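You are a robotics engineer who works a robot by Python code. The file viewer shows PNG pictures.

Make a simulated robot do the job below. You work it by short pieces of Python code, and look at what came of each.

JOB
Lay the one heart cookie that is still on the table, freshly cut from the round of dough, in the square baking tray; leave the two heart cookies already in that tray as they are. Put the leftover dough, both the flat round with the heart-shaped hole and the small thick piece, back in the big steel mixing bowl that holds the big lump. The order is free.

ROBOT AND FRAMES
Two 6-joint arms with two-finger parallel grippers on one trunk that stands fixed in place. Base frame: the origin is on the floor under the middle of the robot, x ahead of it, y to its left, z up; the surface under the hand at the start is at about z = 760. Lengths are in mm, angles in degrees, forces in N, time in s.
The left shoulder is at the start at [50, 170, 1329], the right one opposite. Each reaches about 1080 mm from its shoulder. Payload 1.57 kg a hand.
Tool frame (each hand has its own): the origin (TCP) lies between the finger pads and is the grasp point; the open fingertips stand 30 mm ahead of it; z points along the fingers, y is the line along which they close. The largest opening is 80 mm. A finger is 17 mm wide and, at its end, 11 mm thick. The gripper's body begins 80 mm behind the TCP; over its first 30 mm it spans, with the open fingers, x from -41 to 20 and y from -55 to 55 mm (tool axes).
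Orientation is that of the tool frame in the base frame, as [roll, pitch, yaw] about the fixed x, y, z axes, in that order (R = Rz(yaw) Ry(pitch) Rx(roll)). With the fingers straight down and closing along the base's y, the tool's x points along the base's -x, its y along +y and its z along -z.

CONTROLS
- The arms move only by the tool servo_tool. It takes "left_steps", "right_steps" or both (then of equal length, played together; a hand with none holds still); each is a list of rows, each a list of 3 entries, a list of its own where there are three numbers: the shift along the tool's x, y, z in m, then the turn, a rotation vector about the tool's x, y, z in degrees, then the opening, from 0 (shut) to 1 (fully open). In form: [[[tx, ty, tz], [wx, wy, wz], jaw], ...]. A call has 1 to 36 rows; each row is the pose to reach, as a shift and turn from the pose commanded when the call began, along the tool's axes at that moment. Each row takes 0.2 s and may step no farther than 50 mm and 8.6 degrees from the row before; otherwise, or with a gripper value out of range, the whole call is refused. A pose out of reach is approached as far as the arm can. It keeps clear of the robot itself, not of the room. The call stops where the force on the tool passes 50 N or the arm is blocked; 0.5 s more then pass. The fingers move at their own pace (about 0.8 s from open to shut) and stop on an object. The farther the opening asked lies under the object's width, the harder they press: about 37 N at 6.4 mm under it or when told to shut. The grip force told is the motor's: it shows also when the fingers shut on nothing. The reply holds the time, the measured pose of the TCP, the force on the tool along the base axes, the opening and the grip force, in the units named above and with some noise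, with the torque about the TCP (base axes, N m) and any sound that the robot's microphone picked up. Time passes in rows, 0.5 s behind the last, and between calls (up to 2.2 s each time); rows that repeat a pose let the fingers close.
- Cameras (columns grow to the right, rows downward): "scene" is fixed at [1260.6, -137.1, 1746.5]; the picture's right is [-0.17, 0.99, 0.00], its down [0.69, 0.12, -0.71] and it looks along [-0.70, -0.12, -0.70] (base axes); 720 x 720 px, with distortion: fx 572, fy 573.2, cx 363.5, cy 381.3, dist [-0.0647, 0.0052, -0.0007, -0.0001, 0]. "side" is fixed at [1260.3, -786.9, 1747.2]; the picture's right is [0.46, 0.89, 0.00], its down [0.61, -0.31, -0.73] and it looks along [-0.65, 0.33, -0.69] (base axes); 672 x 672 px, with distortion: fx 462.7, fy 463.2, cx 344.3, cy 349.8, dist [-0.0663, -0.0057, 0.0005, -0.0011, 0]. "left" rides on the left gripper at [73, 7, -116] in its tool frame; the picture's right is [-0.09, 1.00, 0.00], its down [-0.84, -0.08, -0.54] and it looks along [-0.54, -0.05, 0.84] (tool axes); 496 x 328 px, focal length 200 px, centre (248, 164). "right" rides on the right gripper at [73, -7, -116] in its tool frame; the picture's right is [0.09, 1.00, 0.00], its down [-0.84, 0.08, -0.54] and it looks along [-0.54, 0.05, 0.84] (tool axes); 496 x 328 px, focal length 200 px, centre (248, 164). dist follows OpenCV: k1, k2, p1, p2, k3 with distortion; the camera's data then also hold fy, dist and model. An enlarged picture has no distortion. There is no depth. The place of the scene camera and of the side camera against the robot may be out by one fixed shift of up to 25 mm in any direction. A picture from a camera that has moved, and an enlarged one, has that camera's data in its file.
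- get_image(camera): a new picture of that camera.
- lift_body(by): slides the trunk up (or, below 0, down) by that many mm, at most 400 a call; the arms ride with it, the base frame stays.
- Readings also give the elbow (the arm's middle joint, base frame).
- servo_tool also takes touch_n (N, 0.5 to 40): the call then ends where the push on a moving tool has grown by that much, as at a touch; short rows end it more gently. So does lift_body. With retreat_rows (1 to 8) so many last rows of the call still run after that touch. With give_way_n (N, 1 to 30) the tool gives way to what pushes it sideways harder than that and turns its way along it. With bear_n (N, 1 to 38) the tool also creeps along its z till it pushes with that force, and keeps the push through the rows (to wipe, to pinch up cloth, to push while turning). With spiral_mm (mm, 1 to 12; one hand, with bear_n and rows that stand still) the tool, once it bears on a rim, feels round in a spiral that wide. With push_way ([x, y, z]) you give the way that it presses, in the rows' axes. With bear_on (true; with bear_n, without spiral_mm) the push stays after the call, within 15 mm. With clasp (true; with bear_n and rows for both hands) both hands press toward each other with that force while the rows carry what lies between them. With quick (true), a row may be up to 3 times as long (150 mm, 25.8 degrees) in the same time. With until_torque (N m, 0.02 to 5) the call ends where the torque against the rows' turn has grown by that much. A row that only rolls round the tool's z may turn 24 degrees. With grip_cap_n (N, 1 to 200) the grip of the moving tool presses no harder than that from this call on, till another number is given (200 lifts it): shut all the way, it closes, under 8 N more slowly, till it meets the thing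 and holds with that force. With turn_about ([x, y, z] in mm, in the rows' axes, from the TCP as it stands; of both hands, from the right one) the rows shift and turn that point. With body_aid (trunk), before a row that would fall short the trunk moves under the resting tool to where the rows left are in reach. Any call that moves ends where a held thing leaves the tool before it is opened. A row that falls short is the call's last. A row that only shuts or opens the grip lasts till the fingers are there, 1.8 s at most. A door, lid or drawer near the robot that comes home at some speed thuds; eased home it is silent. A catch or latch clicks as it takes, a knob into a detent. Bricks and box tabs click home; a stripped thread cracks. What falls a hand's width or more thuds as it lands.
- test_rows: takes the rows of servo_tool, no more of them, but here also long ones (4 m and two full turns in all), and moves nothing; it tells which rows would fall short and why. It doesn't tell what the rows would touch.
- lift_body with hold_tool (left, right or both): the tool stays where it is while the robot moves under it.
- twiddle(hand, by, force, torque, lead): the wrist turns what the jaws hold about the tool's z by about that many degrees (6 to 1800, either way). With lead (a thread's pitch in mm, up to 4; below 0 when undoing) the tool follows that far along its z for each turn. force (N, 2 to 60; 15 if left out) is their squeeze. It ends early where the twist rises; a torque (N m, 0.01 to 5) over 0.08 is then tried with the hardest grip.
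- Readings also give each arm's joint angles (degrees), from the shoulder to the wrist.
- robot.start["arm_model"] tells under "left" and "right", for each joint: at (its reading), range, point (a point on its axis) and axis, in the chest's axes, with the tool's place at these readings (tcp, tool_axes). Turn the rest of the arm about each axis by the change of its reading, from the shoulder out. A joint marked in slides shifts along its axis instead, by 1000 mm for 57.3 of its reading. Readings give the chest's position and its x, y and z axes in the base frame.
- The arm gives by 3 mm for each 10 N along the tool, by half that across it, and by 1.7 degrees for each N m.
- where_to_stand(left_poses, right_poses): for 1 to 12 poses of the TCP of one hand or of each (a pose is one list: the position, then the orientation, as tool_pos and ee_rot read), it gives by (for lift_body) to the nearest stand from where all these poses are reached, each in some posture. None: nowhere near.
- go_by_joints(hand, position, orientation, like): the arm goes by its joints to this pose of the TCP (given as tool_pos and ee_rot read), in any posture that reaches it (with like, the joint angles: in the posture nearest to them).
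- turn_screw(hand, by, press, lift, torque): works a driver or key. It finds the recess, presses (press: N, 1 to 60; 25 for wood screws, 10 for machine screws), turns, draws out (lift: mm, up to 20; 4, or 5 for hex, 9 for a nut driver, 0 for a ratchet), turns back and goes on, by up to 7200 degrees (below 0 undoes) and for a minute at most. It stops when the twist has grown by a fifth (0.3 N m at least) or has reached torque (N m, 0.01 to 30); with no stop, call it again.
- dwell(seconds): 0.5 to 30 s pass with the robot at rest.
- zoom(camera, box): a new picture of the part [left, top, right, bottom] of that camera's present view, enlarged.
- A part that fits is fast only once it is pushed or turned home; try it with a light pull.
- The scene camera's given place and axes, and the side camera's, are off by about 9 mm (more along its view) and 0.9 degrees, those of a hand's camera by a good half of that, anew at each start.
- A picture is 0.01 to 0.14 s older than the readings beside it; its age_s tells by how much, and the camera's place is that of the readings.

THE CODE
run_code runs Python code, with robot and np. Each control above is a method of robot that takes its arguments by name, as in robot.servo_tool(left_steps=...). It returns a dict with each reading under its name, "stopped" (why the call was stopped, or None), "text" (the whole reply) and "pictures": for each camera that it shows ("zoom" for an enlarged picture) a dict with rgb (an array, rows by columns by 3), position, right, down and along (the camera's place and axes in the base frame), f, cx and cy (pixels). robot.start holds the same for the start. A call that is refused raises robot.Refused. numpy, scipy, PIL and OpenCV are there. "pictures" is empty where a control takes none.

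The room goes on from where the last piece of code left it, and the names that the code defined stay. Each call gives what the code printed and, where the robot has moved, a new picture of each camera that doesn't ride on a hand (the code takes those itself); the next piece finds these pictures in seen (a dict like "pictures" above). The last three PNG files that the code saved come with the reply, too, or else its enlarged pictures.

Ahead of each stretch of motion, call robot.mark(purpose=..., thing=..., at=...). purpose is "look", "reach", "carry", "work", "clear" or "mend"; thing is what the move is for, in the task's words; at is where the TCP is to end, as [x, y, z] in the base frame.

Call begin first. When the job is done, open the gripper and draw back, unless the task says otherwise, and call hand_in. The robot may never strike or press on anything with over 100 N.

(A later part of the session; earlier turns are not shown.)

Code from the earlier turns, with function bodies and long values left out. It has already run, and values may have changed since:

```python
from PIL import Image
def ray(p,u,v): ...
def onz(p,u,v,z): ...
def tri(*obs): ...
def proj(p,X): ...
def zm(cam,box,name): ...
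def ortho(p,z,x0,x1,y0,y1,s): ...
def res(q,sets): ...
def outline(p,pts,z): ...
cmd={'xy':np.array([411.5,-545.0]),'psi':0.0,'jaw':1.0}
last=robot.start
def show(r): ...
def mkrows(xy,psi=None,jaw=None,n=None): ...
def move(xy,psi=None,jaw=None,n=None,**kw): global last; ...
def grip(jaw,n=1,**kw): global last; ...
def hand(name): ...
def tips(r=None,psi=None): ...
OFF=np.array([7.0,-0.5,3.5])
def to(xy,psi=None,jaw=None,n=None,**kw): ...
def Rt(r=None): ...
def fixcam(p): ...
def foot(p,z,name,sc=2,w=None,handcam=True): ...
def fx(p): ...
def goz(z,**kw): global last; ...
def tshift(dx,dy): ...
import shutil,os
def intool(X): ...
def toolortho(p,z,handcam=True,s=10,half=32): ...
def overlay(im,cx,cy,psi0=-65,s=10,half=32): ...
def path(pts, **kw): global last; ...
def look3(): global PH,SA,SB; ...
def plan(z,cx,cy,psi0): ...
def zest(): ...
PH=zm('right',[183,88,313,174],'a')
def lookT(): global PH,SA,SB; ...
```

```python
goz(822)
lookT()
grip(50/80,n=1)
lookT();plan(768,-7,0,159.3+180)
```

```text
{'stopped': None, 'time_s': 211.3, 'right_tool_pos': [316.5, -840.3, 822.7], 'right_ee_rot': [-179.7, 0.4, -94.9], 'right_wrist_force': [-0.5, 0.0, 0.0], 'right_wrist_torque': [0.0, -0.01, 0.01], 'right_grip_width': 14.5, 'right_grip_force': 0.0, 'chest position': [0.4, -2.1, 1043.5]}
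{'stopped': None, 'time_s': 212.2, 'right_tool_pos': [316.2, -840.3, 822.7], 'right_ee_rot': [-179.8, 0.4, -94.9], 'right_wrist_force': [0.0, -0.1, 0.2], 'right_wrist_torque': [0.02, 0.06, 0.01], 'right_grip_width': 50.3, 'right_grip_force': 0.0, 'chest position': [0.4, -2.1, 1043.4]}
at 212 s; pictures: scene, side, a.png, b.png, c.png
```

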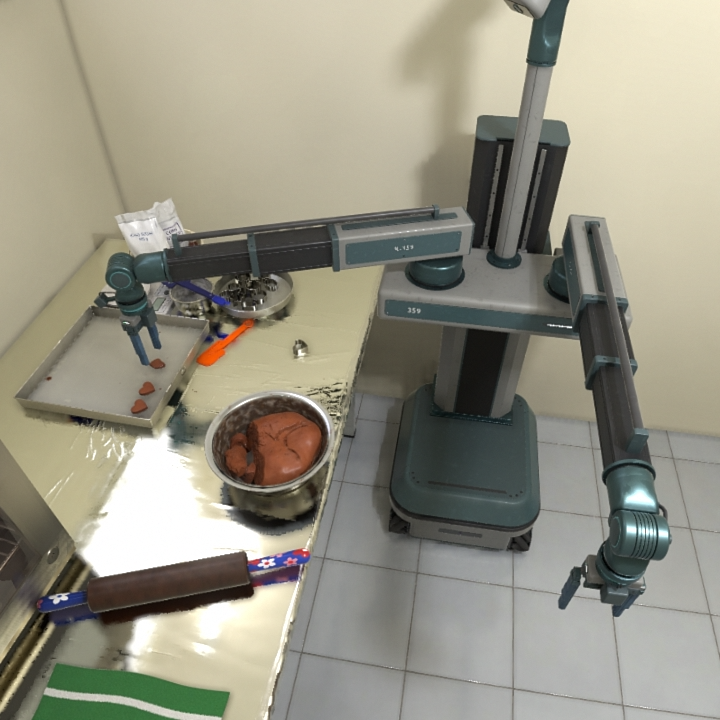

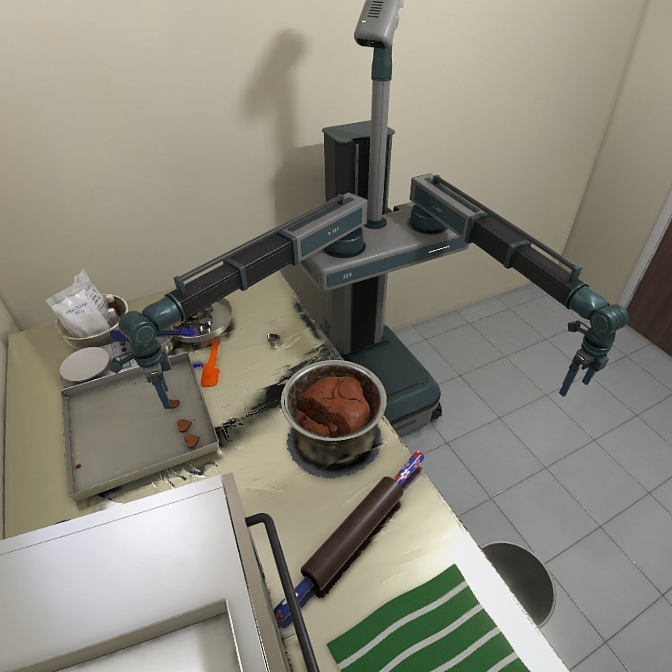

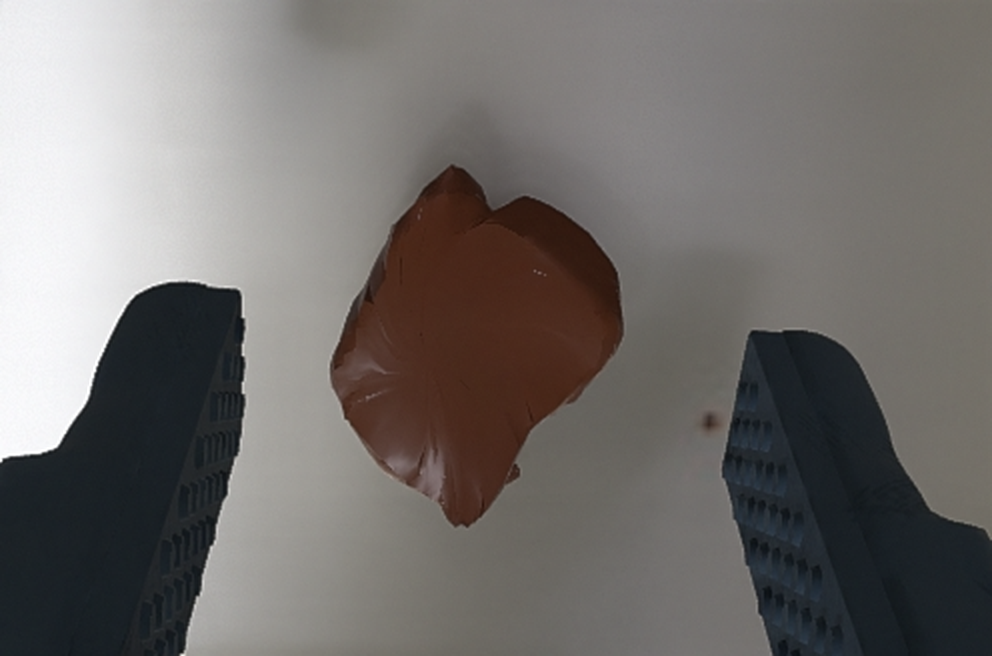

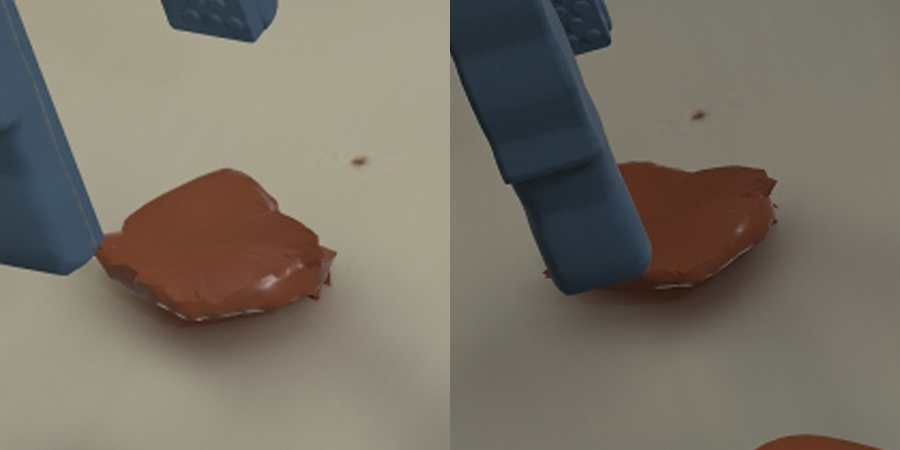

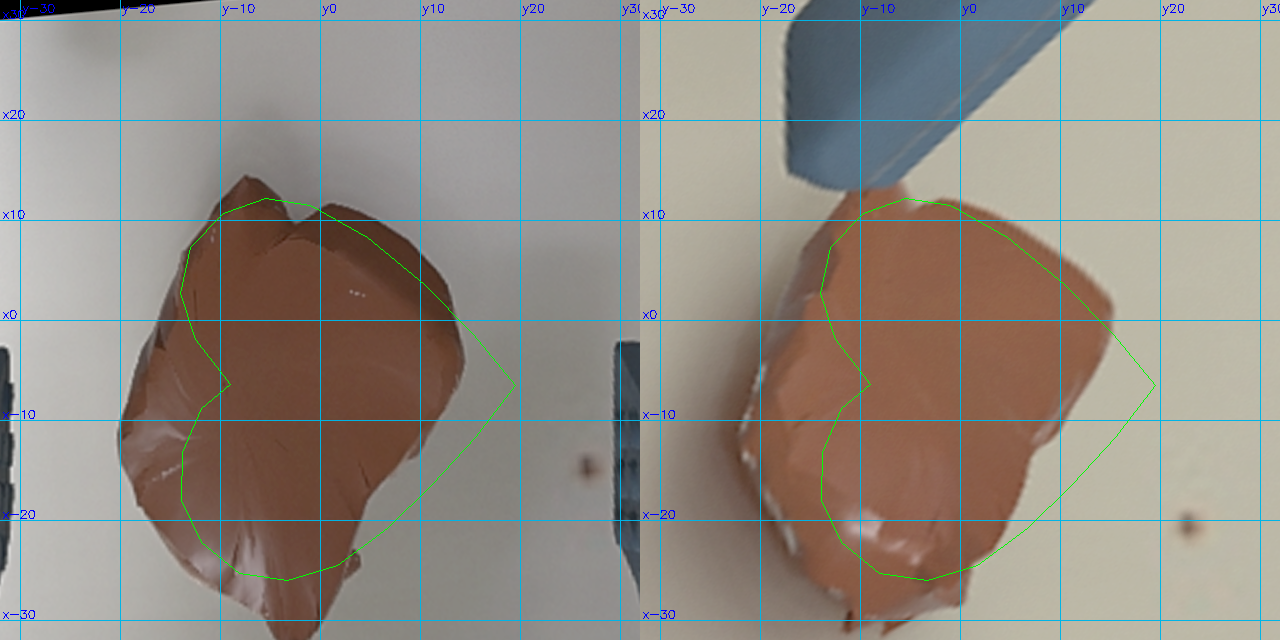

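```python
robot.mark(purpose='mend',thing='heart cookie in the tray: pinch it back to length',at=[331,-833,796])
cmd['z']=822.7
move(tshift(-7.5,-13.5),psi=-5,jaw=56/80)
goz(795.8,touch_n=2)
if last['stopped']: cmd['xy']=np.array(last['right_tool_pos'][:2])
lookT();plan(768,10,0,-20.7)
```

```text
{'stopped': None, 'time_s': 216.2, 'right_tool_pos': [331.3, -835.4, 821.4], 'right_ee_rot': [179.7, 0.3, 174.7], 'right_wrist_force': [-0.4, 0.2, -0.5], 'right_wrist_torque': [-0.03, 0.0, 0.0], 'right_grip_width': 56.5, 'right_grip_force': 0.1, 'chest position': [0.4, -2.1, 1043.4]}
{'stopped': None, 'time_s': 218.4, 'right_tool_pos': [329.2, -833.2, 794.5], 'right_ee_rot': [179.5, 0.3, 174.8], 'right_wrist_force': [0.2, -0.4, 0.3], 'right_wrist_torque': [0.0, 0.0, 0.04], 'right_grip_width': 56.5, 'right_grip_force': 0.0, 'chest position': [1.6, -1.4, 1015.3]}
at 218 s; pictures: scene, side, a.png, b.png, c.png
```

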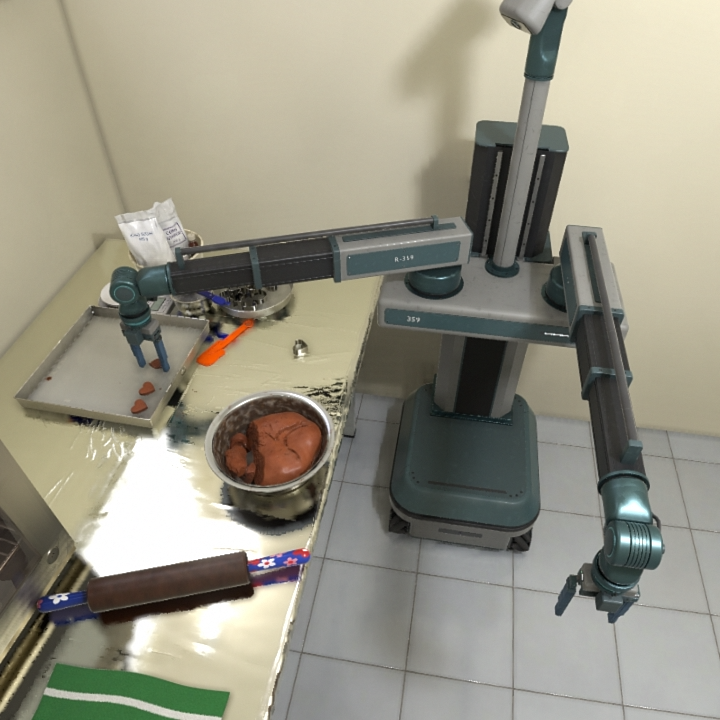

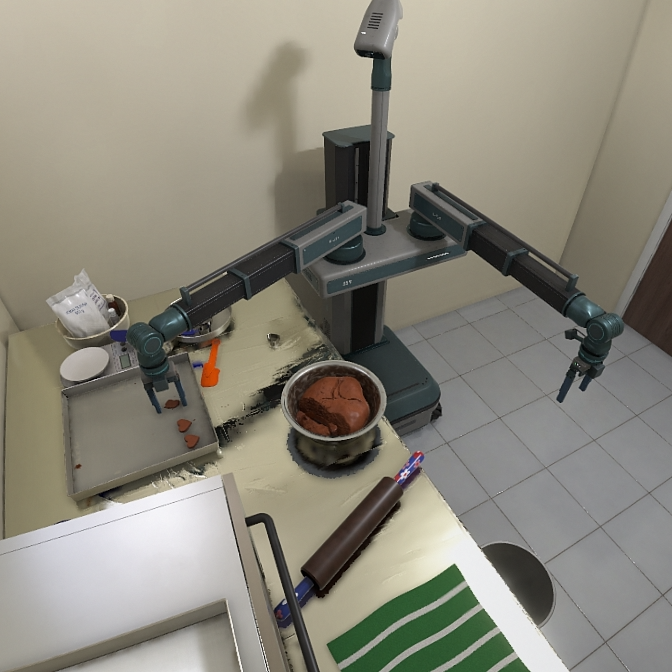

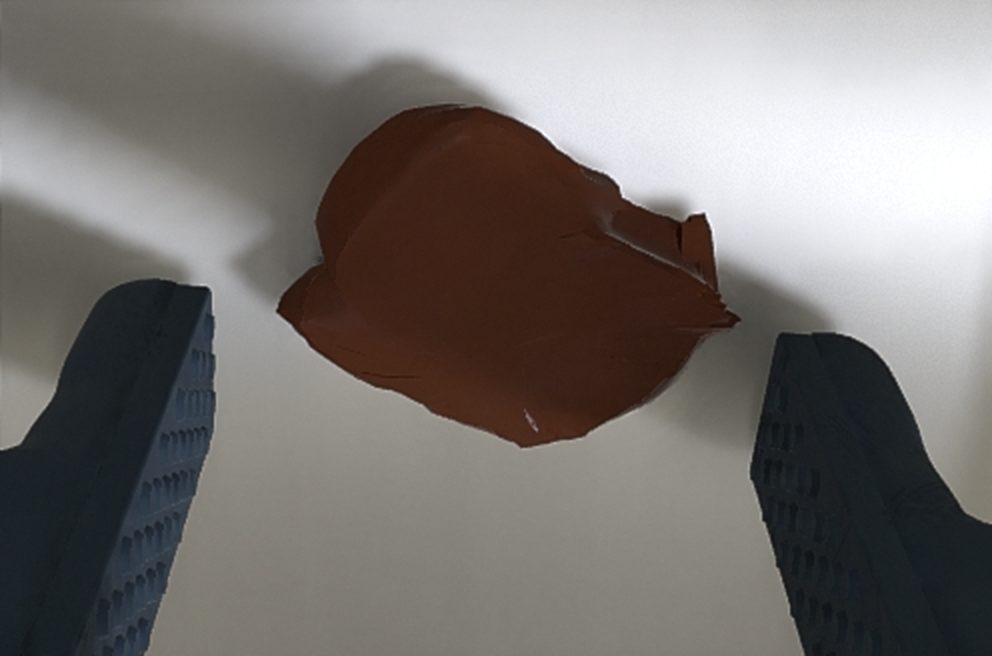

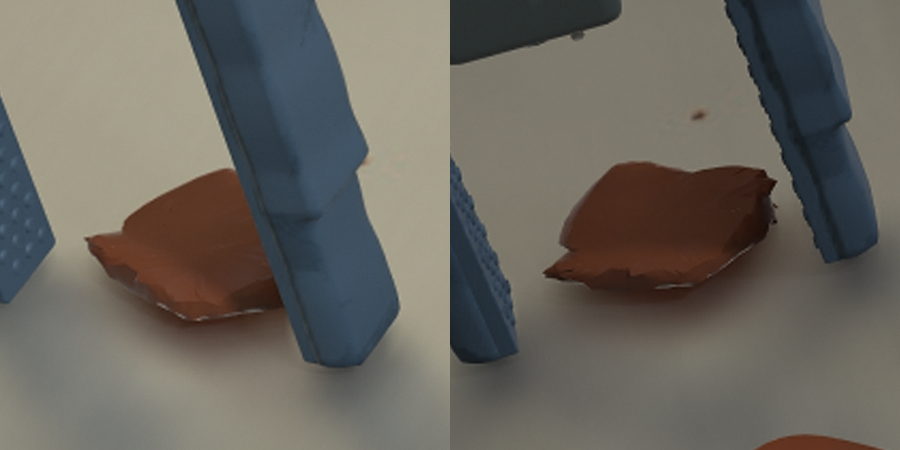

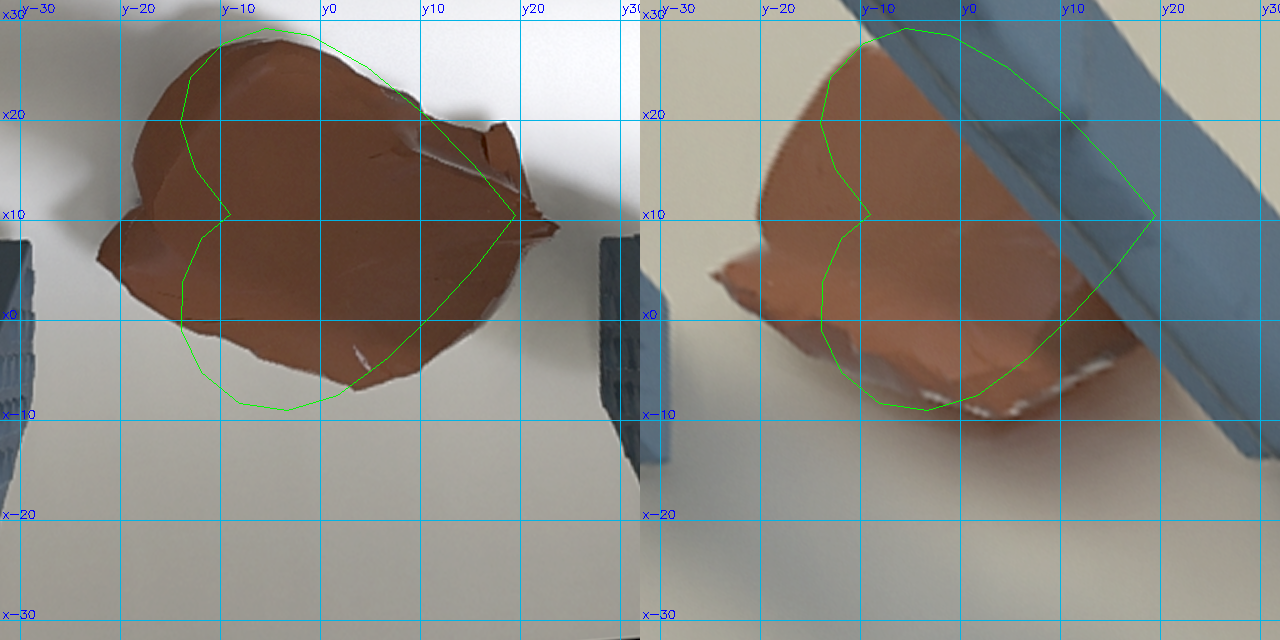

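```python
grip(33/80,n=1,grip_cap_n=5)
lookT();plan(768,10,0,-20.7)
```

```text
{'stopped': None, 'time_s': 223.5, 'right_tool_pos': [329.3, -833.2, 794.7], 'right_ee_rot': [179.5, 0.3, 174.8], 'right_wrist_force': [0.3, 0.0, 0.1], 'right_wrist_torque': [0.02, 0.01, 0.03], 'right_grip_width': 33.0, 'right_grip_force': 0.4, 'chest position': [1.6, -1.4, 1015.4]}
at 224 s; pictures: scene, side, a.png, b.png, c.png
```

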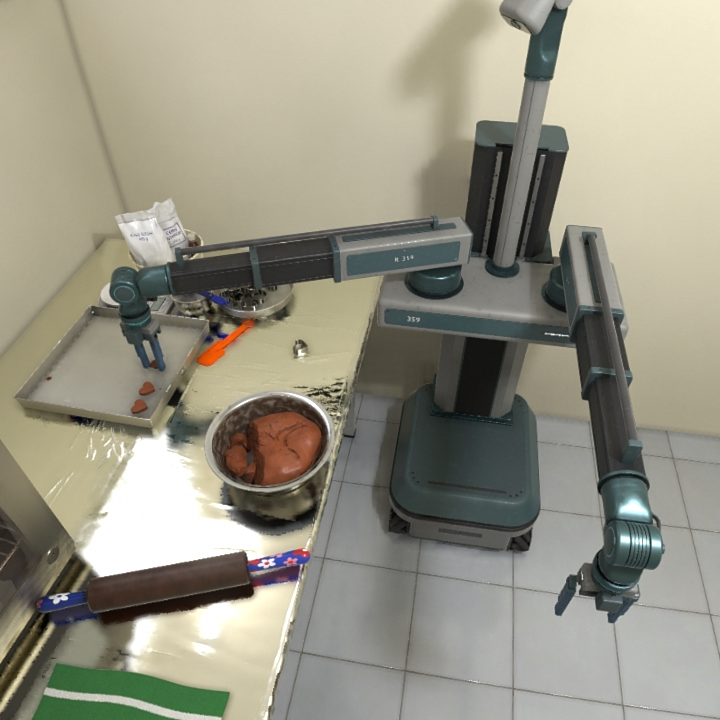

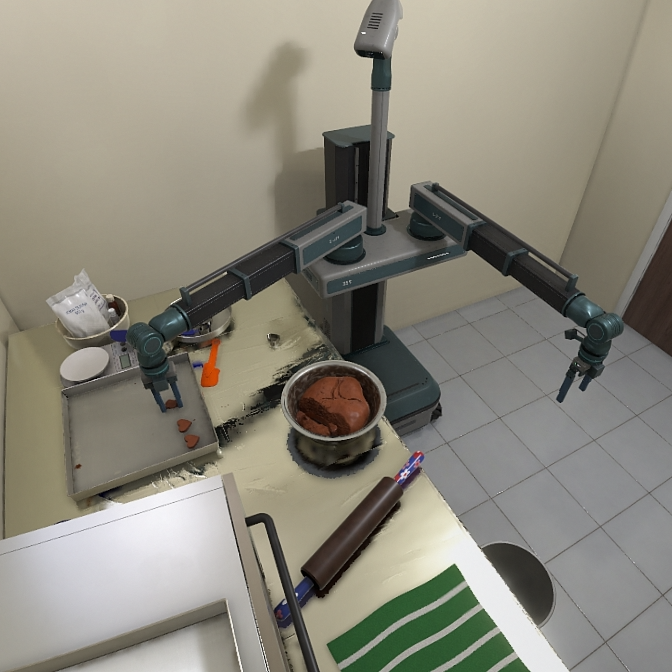

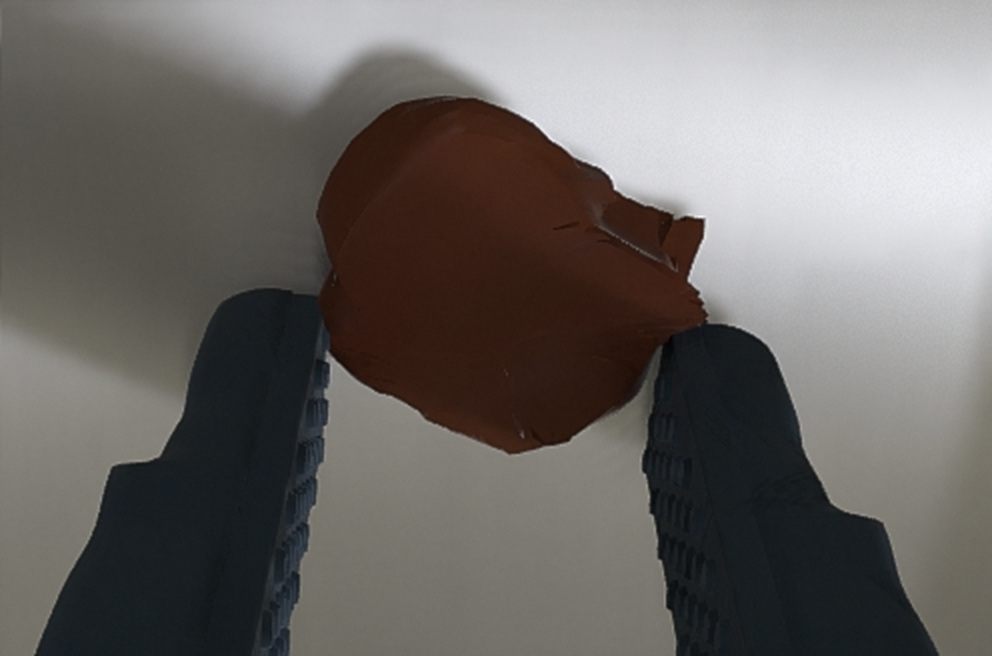

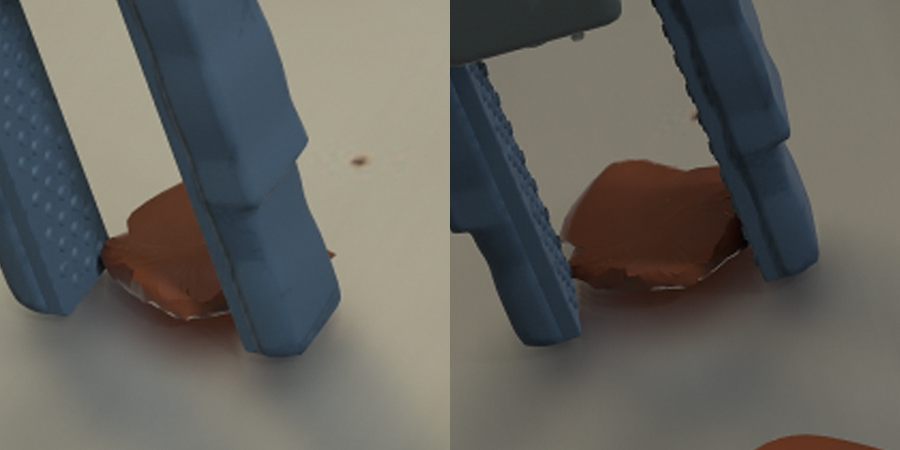

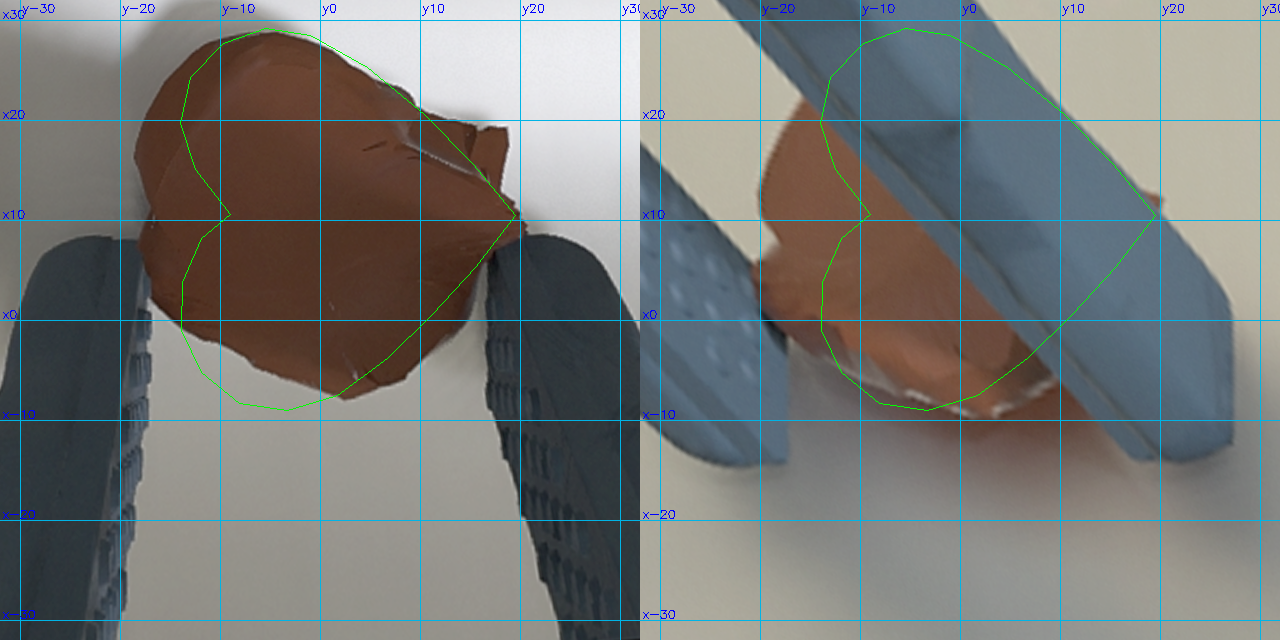

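```python
robot.mark(purpose='clear',thing='heart cookie, let go in the tray',at=[329,-833,825])
cmd['z']=795.0
grip(52/80,n=1,grip_cap_n=200)
goz(825)
lookT();plan(768,10,-1,-20.7)
```

```text
{'stopped': None, 'time_s': 224.4, 'right_tool_pos': [331.1, -835.7, 795.2], 'right_ee_rot': [179.4, 0.3, 174.8], 'right_wrist_force': [-0.5, 1.1, 0.0], 'right_wrist_torque': [0.02, 0.03, 0.02], 'right_grip_width': 52.3, 'right_grip_force': 0.1, 'chest position': [1.6, -1.4, 1015.4]}
{'stopped': None, 'time_s': 225.4, 'right_tool_pos': [331.4, -834.4, 825.7], 'right_ee_rot': [179.4, 0.3, 174.8], 'right_wrist_force': [0.3, 0.5, 0.6], 'right_wrist_torque': [0.0, 0.02, -0.03], 'right_grip_width': 52.3, 'right_grip_force': 0.1, 'chest position': [1.0, -1.0, 1047.2]}
at 225 s; pictures: scene, side, a.png, b.png, c.png
```

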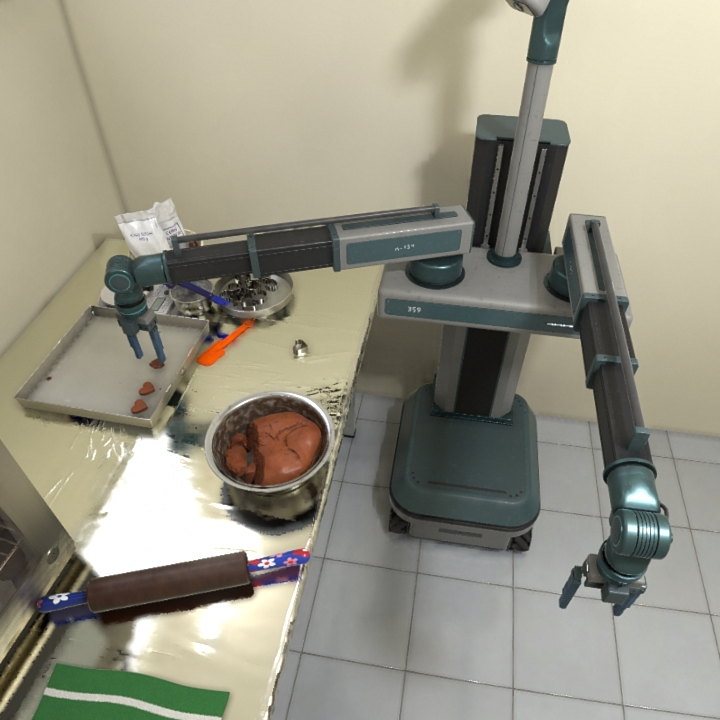

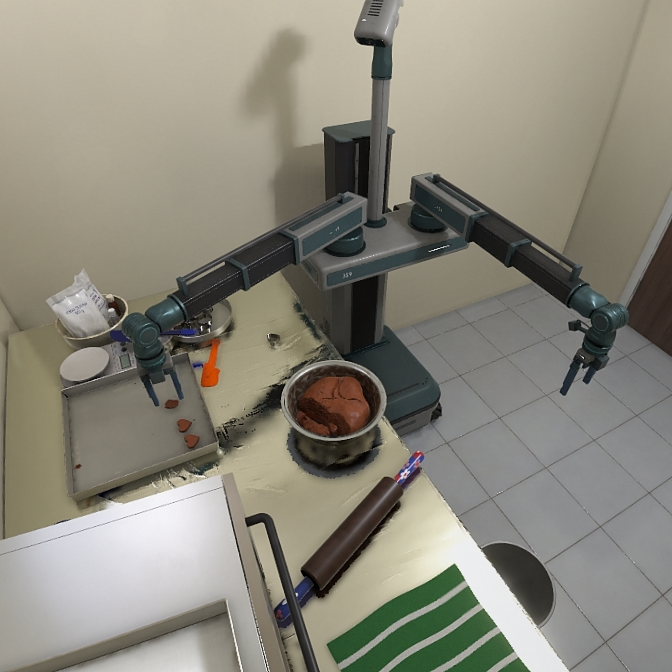

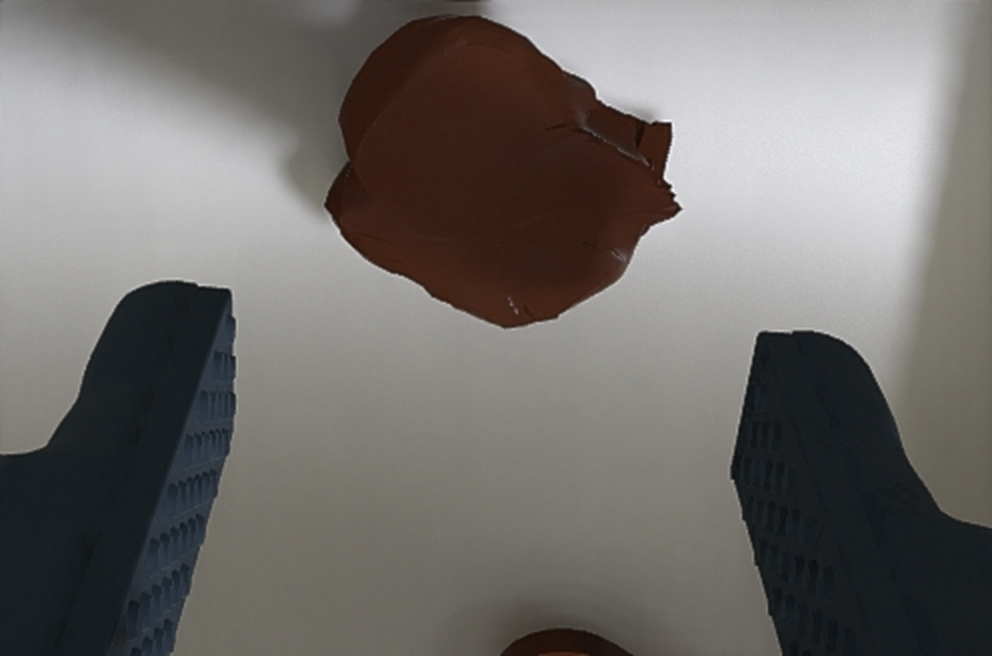

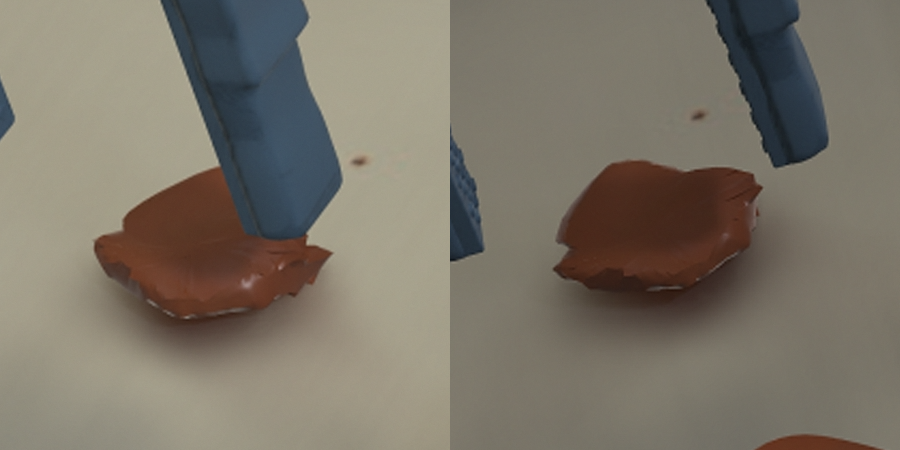

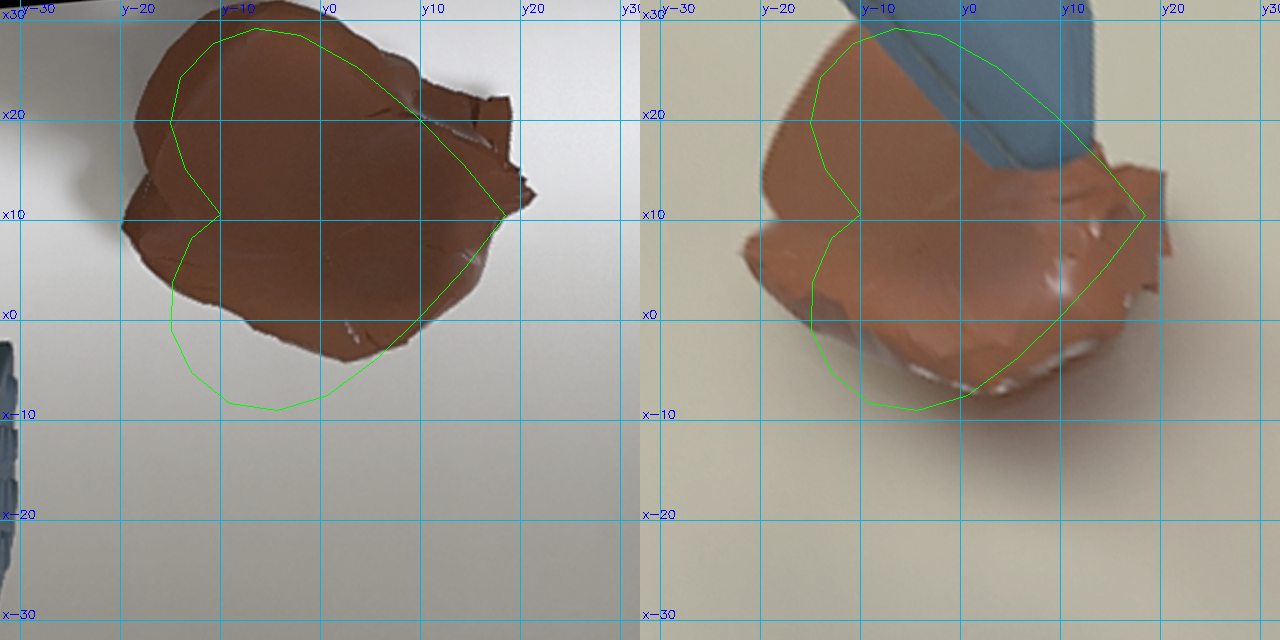

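```python
print('tip top',tri((SA,307+135,236+110),(SB,762-340,187+110)))
print('lobe peak',tri((SA,94+135,245+110),(SB,553-340,269+110)))
print('bottom edge',tri((SA,185+135,318+110),(SB,680-340,288+110)))
print('crumb',tri((SA,359+135,161+110),(SB,699-340,116+110)))
D2=zm('scene',[10,270,230,490],'a')
E2=zm('side',[50,335,230,515],'b')
```

```text
tip top (array([ 311.1, -816.8,  765.6]), [1.2, 1.2])
lobe peak (array([ 310.5, -858.8,  759.3]), [1.0, 1.0])
bottom edge (array([ 322. , -837.6,  754.8]), [0.5, 0.5])
crumb (array([ 277.6, -824.4,  754.5]), [0.4, 0.4])
at 225 s; pictures: a.png, b.png
```

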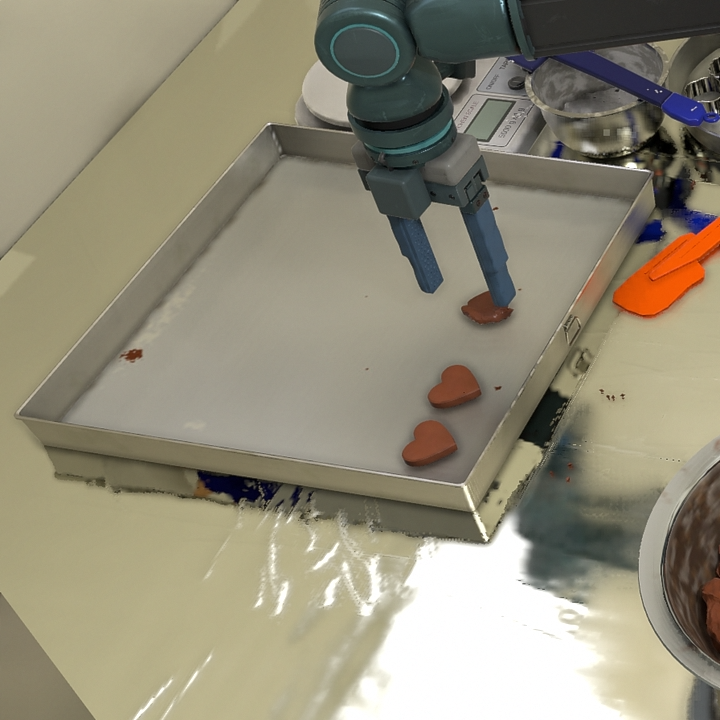

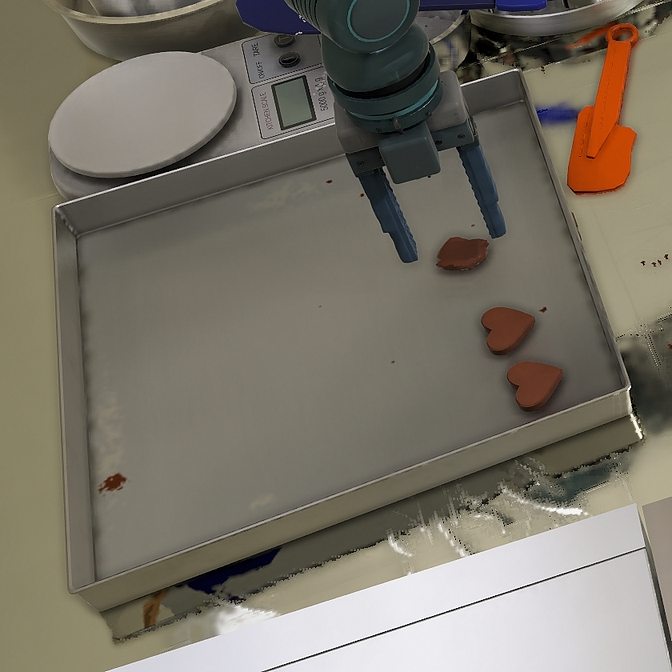

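```python
robot.mark(purpose='mend',thing='heart cookie in the tray: pat it level',at=[324,-829,801])
cmd['z']=826.0
move(tshift(7.5,4.5),jaw=2.5/80,n=3)
goz(801,touch_n=6)
robot.mark(purpose='clear',thing='heart cookie in the tray, hand drawn back',at=[324,-829,980])
goz(980)
grip(1.0,n=1)
D2=zm('scene',[115,335,205,425],'a')
E2=zm('side',[140,325,400,505],'b')
A30=zm('scene',[195,380,345,530],'c')
```

```text
{'stopped': None, 'time_s': 226.2, 'right_tool_pos': [323.7, -830.1, 825.0], 'right_ee_rot': [179.4, 0.2, 174.8], 'right_wrist_force': [-0.8, -1.0, 0.3], 'right_wrist_torque': [0.01, 0.03, -0.02], 'right_grip_width': 3.2, 'right_grip_force': 0.1, 'chest position': [1.0, -0.9, 1047.1]}
{'stopped': None, 'time_s': 229.0, 'right_tool_pos': [325.3, -830.5, 798.8], 'right_ee_rot': [179.5, 0.3, 174.8], 'right_wrist_force': [-0.7, 1.2, 1.9], 'right_wrist_torque': [0.04, 0.0, 0.01], 'right_grip_width': 2.2, 'right_grip_force': 0.2, 'chest position': [2.0, -0.7, 1020.5]}
{'stopped': None, 'time_s': 231.4, 'right_tool_pos': [324.5, -829.6, 979.9], 'right_ee_rot': [179.5, 0.3, 174.8], 'right_wrist_force': [-0.4, -0.9, 0.1], 'right_wrist_torque': [0.0, 0.03, 0.0], 'right_grip_width': 2.2, 'right_grip_force': 0.0, 'chest position': [0.8, -1.1, 1199.7]}
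{'stopped': None, 'time_s': 232.7, 'right_tool_pos': [324.6, -830.1, 978.7], 'right_ee_rot': [179.8, 0.3, 174.8], 'right_wrist_force': [-0.7, 0.5, -0.2], 'right_wrist_torque': [0.01, -0.01, 0.0], 'right_grip_width': 80.0, 'right_grip_force': 0.0, 'chest position': [1.6, -2.3, 1199.0]}
at 233 s; pictures: scene, side, a.png, b.png, c.png
```

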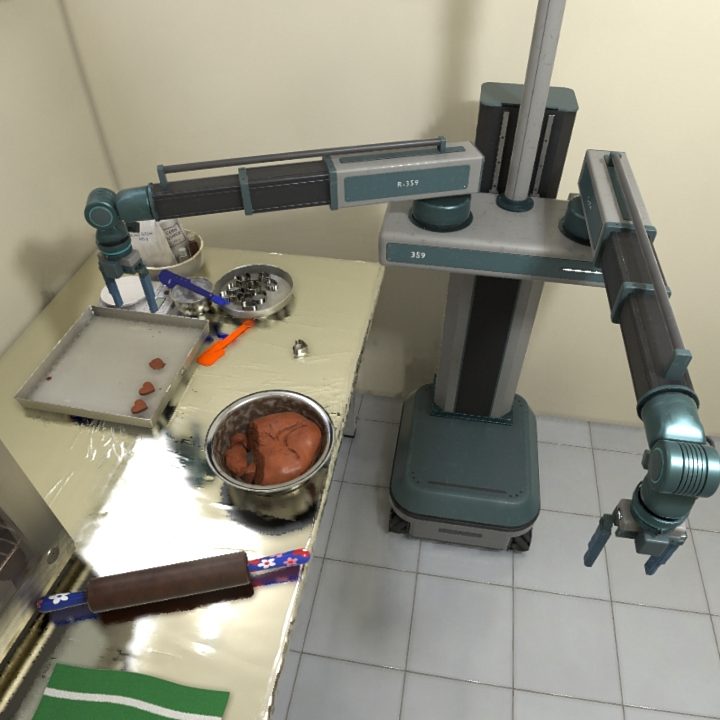

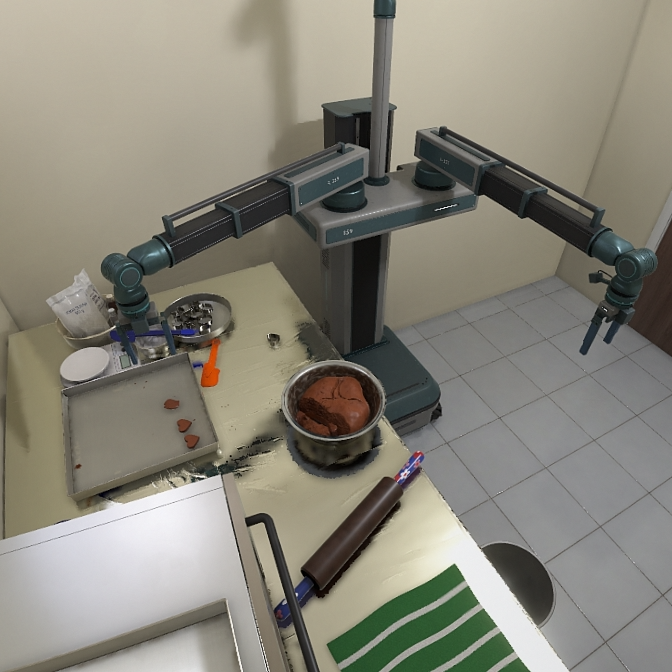

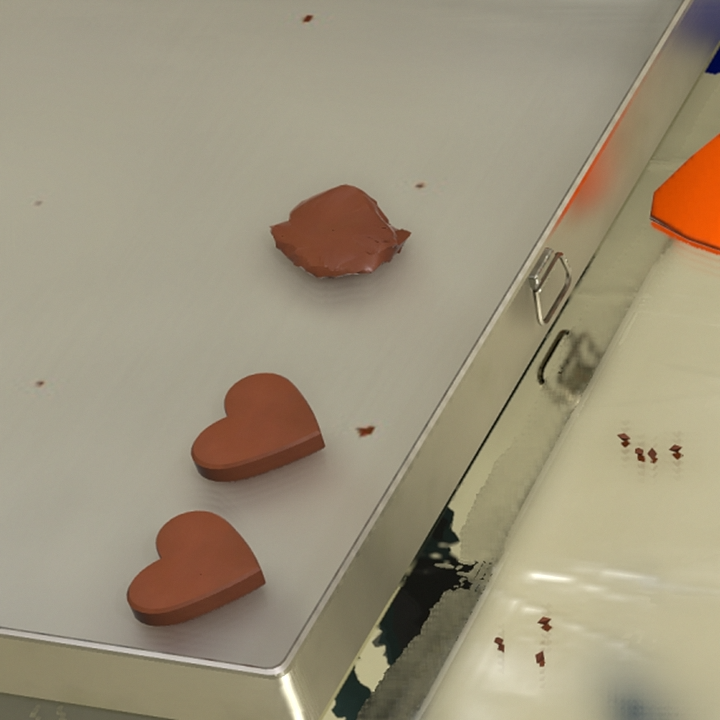

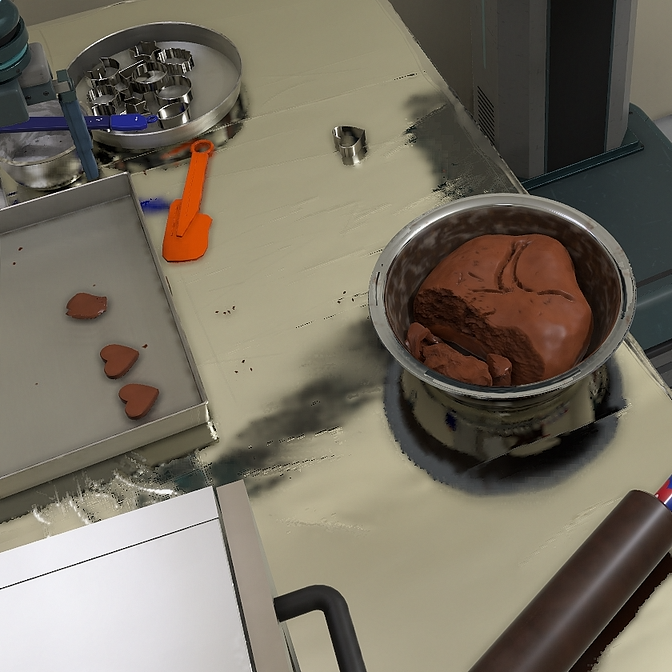

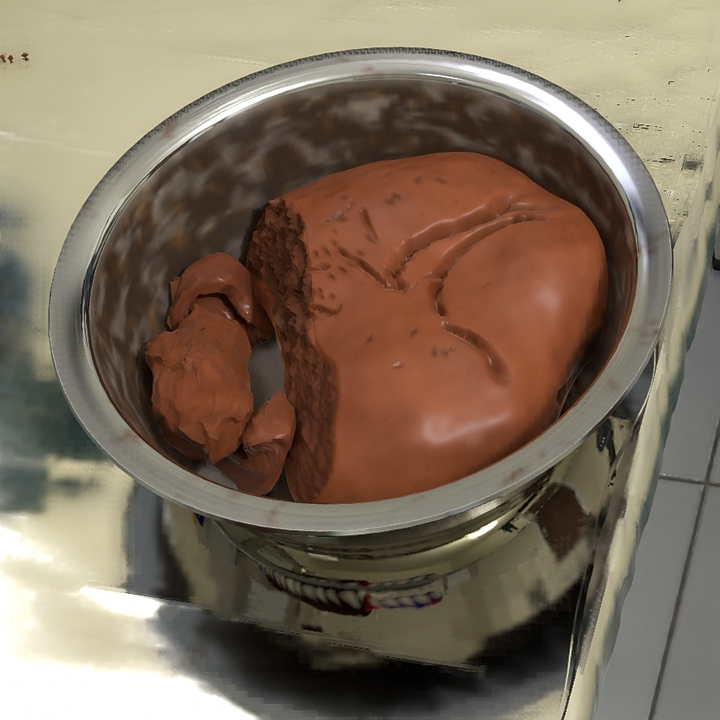

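Request:
hand_in()

```text
Handed in.
```

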